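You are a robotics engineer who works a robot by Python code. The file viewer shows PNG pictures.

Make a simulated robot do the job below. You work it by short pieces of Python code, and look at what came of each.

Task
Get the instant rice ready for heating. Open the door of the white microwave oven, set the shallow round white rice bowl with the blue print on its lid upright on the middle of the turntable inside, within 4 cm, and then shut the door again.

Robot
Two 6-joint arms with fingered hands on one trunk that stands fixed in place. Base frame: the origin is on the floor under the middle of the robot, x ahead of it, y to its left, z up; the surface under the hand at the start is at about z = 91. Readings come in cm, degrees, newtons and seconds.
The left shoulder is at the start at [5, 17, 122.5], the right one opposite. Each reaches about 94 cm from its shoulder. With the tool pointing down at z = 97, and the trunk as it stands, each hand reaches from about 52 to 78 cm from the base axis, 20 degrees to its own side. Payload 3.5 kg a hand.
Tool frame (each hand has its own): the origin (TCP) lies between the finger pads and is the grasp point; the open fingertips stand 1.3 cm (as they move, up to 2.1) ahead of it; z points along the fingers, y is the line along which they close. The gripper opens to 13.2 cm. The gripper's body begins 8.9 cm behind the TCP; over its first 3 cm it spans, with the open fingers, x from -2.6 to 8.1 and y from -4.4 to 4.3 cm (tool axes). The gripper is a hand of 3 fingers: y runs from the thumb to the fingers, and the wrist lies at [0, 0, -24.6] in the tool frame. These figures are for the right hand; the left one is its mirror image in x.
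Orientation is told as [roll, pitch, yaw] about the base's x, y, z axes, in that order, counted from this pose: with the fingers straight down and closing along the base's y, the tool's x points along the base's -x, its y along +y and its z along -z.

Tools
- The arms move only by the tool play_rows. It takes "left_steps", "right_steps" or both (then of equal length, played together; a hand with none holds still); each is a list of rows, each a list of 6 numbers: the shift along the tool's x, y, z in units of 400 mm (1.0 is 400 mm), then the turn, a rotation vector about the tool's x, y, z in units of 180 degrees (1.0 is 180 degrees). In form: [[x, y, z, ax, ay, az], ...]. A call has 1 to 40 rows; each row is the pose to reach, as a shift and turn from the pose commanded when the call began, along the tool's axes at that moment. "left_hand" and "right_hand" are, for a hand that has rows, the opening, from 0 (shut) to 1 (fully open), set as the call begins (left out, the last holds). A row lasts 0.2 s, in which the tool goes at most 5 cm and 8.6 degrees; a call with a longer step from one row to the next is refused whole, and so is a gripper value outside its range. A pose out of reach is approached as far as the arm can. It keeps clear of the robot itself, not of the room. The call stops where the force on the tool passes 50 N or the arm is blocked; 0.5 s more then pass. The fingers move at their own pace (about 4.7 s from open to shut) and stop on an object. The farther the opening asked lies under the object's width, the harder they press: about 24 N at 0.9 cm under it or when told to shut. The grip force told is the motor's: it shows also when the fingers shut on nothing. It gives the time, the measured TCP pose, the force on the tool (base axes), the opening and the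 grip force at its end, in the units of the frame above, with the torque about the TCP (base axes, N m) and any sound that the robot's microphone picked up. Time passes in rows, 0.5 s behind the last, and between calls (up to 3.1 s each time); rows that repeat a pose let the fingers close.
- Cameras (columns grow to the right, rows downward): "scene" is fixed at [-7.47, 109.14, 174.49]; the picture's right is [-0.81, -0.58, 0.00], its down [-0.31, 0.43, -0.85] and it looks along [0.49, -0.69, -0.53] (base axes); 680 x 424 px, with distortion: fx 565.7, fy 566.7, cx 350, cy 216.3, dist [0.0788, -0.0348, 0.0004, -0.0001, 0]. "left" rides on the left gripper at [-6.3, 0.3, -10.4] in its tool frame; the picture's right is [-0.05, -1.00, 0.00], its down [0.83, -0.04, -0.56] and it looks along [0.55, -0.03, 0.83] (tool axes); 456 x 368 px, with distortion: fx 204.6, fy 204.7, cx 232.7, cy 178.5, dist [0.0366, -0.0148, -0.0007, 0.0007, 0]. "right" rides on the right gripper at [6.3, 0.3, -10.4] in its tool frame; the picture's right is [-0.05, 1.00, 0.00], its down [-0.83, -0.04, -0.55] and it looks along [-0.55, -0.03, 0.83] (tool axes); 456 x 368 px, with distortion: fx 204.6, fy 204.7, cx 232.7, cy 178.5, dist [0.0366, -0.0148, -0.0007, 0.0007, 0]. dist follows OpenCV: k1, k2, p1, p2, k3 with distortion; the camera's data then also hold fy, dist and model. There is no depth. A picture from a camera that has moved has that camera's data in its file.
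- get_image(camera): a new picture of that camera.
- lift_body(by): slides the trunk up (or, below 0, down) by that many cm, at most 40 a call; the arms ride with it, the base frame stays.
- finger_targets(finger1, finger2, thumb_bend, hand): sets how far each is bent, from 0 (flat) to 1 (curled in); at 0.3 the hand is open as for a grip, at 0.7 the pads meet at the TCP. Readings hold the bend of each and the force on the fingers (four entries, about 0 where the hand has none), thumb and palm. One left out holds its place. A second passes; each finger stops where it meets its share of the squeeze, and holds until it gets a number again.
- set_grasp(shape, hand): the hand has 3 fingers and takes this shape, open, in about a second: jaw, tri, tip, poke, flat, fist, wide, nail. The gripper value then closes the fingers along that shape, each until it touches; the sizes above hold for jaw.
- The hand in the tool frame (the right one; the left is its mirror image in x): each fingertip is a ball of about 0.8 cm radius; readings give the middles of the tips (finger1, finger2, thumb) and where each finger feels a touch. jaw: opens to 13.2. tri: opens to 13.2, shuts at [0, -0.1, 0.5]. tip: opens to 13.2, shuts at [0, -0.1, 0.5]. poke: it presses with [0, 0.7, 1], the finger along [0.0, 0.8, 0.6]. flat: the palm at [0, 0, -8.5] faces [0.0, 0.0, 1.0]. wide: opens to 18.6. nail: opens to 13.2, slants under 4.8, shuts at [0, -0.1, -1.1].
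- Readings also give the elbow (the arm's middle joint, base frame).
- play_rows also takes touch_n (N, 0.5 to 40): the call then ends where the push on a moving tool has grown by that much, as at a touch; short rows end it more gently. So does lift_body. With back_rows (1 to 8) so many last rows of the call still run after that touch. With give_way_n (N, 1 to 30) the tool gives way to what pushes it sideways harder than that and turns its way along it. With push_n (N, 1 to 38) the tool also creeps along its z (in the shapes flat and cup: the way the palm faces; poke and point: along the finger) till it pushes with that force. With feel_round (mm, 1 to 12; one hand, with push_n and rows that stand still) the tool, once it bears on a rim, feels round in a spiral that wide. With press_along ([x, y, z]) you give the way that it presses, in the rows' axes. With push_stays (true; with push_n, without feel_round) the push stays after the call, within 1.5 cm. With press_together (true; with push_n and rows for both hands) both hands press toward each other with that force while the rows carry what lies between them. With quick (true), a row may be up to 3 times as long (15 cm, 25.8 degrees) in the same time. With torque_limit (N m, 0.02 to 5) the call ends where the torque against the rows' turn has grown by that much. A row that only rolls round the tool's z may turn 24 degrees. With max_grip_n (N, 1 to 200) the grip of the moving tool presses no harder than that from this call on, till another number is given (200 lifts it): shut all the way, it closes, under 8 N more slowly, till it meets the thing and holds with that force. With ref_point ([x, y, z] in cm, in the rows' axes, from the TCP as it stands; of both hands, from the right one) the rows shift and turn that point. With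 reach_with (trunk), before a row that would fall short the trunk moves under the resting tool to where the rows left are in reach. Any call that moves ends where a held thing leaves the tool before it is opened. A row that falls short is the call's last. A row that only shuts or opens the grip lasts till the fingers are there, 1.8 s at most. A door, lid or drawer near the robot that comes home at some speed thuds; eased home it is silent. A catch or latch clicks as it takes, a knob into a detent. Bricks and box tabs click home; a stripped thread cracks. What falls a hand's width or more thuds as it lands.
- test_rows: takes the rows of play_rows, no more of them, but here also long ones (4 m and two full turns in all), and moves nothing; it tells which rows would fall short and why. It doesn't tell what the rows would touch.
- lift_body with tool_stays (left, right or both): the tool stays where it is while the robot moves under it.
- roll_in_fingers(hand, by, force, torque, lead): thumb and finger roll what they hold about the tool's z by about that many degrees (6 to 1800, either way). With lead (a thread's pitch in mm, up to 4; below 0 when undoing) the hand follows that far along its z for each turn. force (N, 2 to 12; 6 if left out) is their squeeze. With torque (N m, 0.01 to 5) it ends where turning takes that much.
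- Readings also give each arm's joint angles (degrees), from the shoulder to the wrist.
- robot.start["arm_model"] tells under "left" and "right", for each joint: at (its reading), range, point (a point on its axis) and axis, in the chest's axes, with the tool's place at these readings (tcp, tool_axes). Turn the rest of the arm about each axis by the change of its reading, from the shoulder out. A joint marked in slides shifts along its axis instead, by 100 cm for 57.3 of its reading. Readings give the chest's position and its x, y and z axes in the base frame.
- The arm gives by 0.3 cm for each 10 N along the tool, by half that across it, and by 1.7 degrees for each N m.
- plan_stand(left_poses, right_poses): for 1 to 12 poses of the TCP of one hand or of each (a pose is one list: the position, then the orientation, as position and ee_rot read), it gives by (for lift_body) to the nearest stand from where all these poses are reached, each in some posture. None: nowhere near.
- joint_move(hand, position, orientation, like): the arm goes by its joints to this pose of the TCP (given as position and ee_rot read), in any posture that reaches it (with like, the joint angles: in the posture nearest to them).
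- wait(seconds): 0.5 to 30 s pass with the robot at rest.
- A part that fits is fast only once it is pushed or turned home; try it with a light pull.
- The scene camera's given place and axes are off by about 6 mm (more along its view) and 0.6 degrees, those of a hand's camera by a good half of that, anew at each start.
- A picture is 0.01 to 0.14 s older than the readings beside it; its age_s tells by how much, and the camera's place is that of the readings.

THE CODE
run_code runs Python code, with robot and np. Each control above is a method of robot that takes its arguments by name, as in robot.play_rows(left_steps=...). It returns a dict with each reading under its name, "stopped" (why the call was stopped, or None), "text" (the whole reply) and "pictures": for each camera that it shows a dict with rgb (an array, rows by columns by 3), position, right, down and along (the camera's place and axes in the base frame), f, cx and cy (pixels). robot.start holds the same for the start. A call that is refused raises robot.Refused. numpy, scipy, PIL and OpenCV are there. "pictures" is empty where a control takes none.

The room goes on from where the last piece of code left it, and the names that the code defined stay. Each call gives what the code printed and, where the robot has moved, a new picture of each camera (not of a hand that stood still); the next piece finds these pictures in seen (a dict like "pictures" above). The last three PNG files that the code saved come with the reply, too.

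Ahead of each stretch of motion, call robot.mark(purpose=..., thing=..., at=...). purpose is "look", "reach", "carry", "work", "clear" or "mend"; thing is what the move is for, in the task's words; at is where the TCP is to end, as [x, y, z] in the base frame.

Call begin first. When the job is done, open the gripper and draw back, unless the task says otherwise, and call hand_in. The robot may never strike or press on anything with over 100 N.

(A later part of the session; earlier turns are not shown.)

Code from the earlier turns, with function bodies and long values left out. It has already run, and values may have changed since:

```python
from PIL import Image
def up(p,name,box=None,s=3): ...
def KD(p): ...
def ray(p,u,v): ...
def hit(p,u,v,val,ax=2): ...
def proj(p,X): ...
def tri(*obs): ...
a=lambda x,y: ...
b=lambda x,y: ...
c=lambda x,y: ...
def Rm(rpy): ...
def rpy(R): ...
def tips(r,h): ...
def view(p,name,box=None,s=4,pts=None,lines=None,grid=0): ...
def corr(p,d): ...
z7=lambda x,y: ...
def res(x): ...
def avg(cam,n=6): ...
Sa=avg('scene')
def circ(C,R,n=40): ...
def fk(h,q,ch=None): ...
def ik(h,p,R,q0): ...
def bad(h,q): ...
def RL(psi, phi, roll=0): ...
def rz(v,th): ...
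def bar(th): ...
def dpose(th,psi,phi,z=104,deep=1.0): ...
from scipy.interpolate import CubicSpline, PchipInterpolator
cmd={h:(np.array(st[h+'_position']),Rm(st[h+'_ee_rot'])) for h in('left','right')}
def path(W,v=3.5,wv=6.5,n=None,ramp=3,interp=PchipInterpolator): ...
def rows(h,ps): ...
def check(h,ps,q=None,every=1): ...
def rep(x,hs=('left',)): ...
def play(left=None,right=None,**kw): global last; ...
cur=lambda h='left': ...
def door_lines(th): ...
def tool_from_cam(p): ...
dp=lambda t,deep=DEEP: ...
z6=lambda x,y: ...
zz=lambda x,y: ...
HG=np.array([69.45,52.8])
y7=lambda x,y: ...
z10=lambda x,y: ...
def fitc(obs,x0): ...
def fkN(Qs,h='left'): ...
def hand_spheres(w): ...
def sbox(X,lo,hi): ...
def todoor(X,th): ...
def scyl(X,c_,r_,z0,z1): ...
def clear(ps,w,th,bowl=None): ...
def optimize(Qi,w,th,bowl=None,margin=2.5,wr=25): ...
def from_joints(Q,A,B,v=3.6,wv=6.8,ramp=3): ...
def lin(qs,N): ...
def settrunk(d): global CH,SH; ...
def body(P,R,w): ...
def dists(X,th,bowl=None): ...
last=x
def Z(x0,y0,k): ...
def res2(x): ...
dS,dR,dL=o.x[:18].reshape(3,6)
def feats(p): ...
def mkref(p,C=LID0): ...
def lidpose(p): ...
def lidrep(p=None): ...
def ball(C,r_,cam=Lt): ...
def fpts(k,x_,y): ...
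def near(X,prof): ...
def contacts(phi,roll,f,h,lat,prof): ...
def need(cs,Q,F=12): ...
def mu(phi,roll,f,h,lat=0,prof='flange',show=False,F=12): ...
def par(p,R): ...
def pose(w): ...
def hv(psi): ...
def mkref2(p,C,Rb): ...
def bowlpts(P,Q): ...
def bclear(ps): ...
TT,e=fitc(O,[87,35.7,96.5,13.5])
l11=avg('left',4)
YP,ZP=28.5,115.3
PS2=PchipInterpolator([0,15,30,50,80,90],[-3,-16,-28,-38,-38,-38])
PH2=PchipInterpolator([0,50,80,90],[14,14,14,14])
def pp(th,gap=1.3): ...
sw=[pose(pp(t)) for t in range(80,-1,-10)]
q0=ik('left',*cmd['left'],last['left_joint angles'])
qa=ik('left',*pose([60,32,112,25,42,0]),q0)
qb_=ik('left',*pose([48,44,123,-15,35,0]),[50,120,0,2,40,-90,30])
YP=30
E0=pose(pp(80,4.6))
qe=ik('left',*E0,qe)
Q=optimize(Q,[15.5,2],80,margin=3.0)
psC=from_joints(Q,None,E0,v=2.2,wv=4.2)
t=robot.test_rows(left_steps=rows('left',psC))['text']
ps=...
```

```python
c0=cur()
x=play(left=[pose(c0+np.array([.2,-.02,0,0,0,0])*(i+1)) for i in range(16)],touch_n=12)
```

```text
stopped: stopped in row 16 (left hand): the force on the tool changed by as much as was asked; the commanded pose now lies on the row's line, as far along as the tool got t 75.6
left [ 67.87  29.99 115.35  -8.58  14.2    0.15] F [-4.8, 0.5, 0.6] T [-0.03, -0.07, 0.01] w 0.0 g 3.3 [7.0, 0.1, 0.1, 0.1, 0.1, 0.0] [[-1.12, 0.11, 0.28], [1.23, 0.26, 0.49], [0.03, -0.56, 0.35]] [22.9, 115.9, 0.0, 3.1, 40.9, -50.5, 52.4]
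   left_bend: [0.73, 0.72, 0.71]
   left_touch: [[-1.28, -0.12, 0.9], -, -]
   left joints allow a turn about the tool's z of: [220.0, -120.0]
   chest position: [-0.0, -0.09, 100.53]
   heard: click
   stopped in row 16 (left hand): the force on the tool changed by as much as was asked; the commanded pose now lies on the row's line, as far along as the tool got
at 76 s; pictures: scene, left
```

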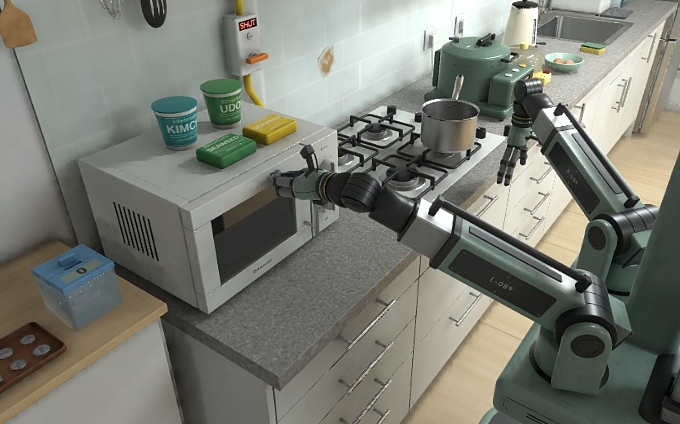

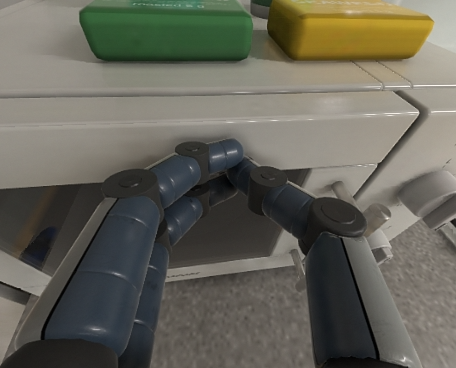

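```python
c0=cur();END=np.array([54,38,118,-20,22,0])
ps=path([c0,[63,31.5,116.2,-13,16,0],END],v=1.8,ramp=3);check('left',ps,every=3)
t=robot.test_rows(left_steps=rows('left',ps))['text'];print(t);assert 'short' not in t
robot.mark(purpose='clear',thing='microwave door',at=[54.,38.,118.])
x=play(left=ps,left_hand=0.7)
Se=avg('scene',5)
view(corr(Se,dS),'a.png',(60,60,420,330),4,lines=door_lines(0)[:3])
d=np.abs(Se['rgb'].astype(float)*Sa['rgb'][:100,:250].mean()/Se['rgb'][:100,:250].mean()-Sa['rgb']).max(-1)
Image.fromarray(np.clip(d*4,0,255).astype(np.uint8)).resize((1360,848)).save('b.png')
```

```text
0 [ 67.3  30.1 115.4  -9.1  14.4   0.1] [ 23.5 116.5   0.    3.   41.7 -51.7  52. ] []
3 [ 63.2  31.4 116.2 -12.8  15.9   0. ] [ 29.2 119.1   0.    2.3  47.7 -60.6  47.8] []
6 [ 58.9  33.7 117.  -16.4  18.2  -0. ] [ 36.5 121.7   0.    2.3  53.2 -71.1  44.2] []
9 [ 55.1  36.8 117.8 -19.2  21.   -0. ] [ 43.9 123.5   0.    3.   57.5 -81.1  41.1] []
11 [ 54.  38. 118. -20.  22.   0.] [ 46.2 123.9   0.    3.4  58.6 -84.2  40.2] []
every row is in reach
left fingertips at the last pose, as now bent (base frame): [[54.9, 37.9, 118.9], [54.2, 38.2, 116.6], [54.2, 37.3, 117.8]]
stopped: None t 78.5
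left [ 53.98  37.97 118.08 -19.93  21.6   -0.16] F [0.5, 0.2, 0.7] T [0.01, -0.03, 0.02] w 13.0 g 0.0 [0.0, 0.1, 0.0, 0.1, 0.0, 0.1] [[-1.14, 7.3, 0.51], [1.22, 7.27, 0.53], [-0.02, -7.39, 0.37]] [46.2, 123.7, 0.0, 3.3, 58.6, -83.8, 40.3]
   left_bend: [0.31, 0.31, 0.31]
   left joints allow a turn about the tool's z of: [210.0, -130.0]
   chest position: [0.03, -0.09, 100.52]
at 78 s; pictures: scene, left, a.png, b.png
```

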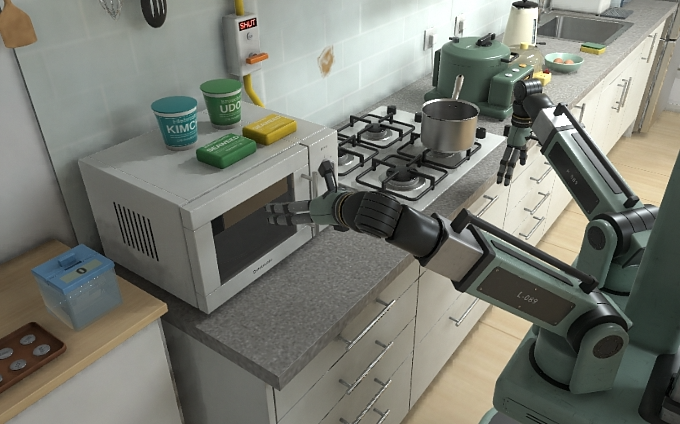

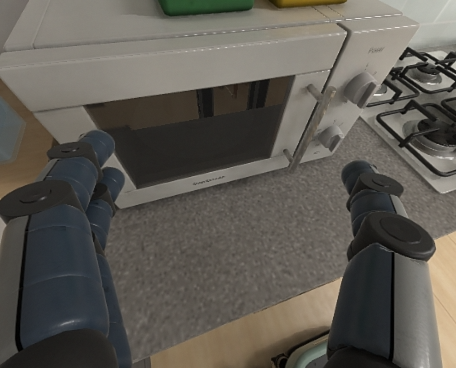

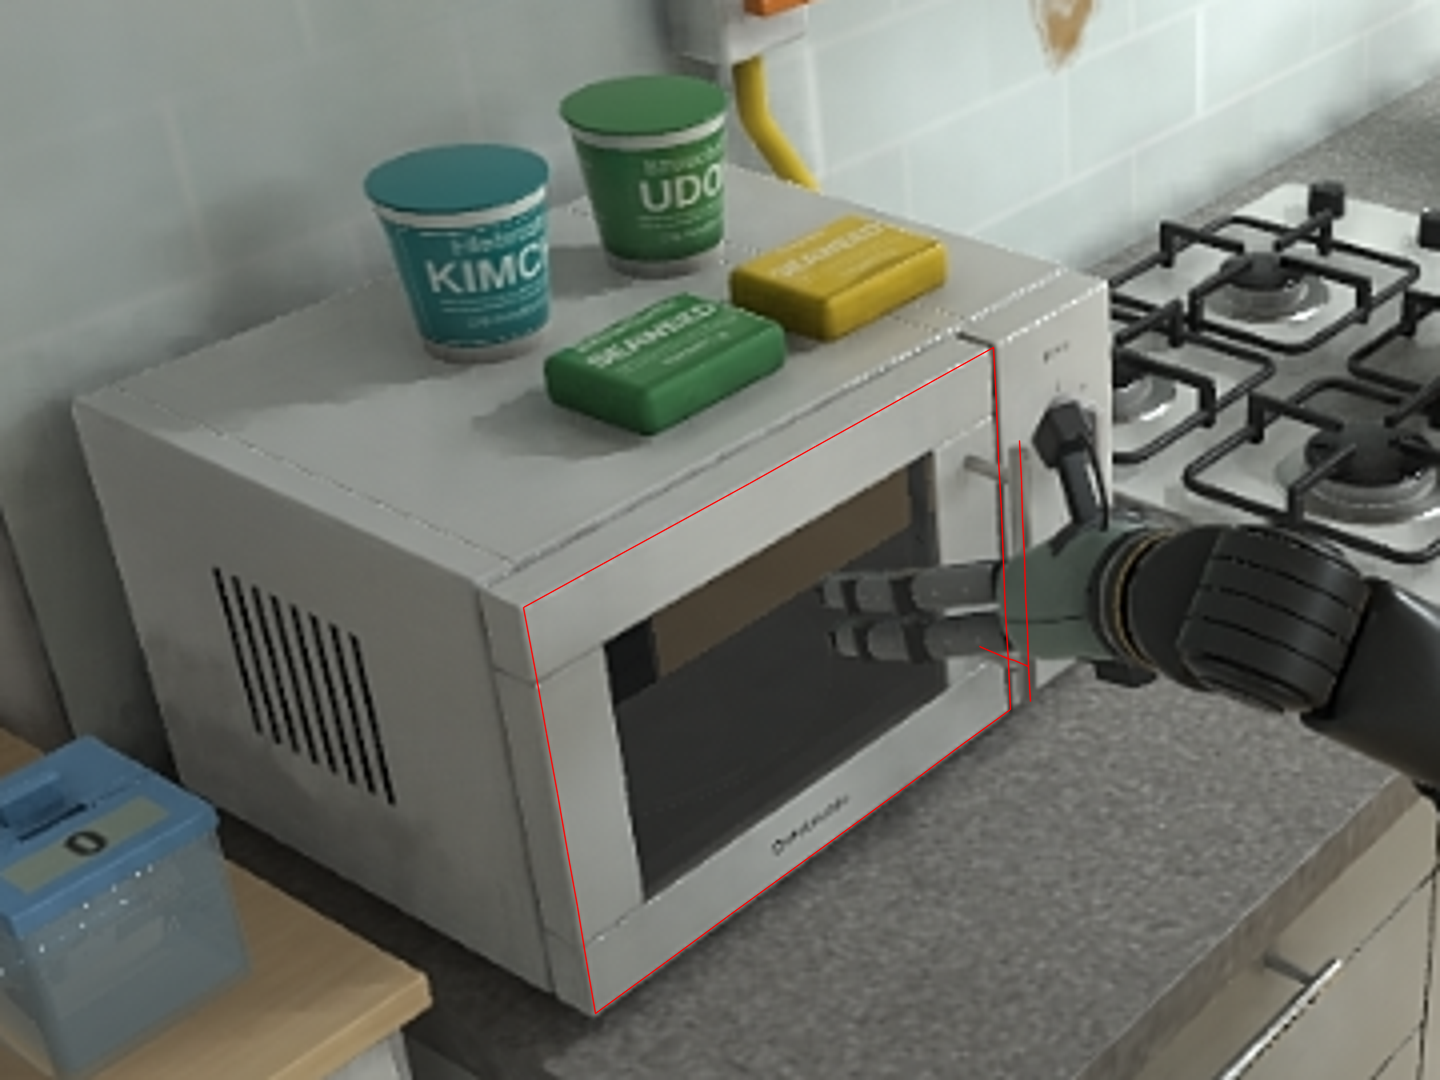

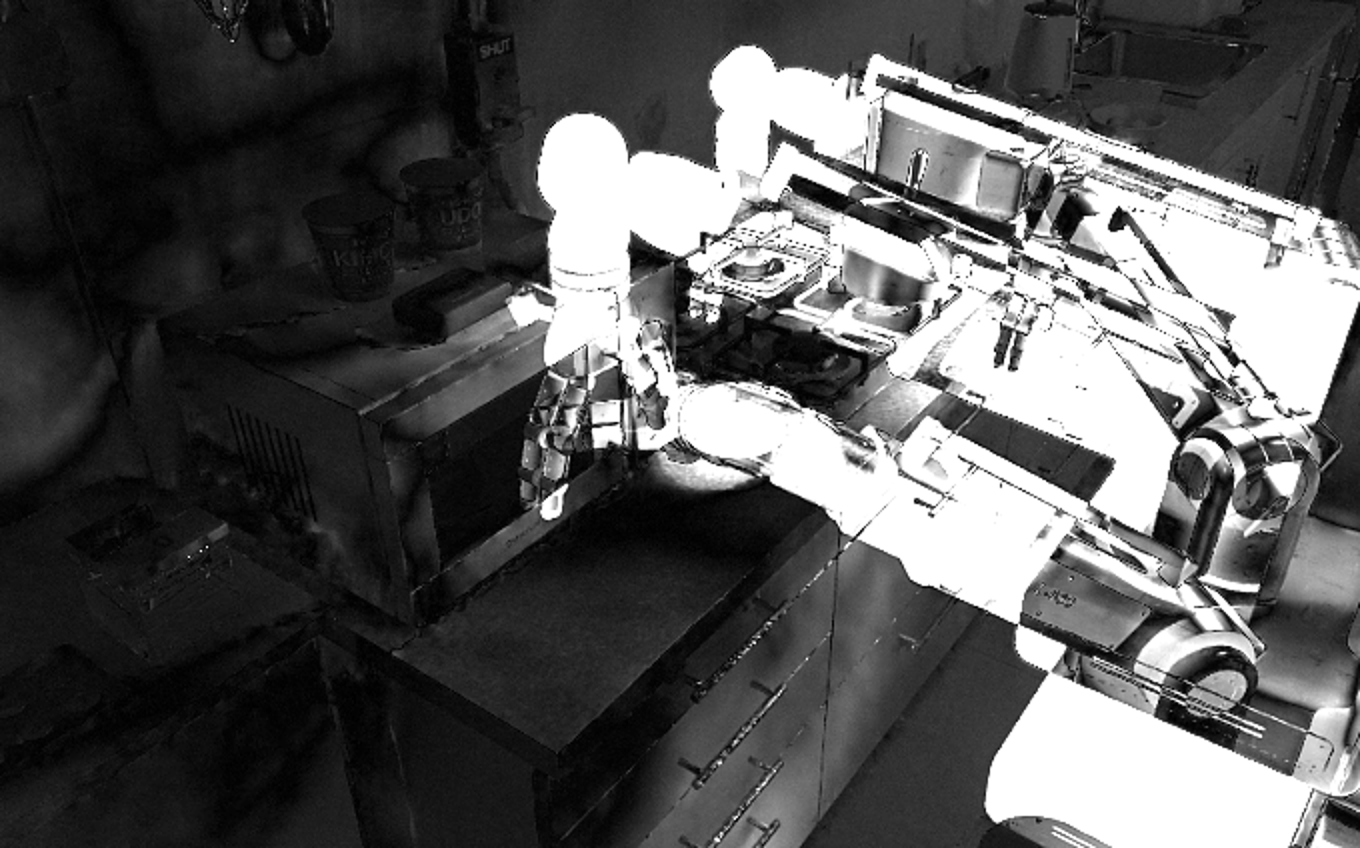

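Request:
hand_in()

```text
Handed in.
```

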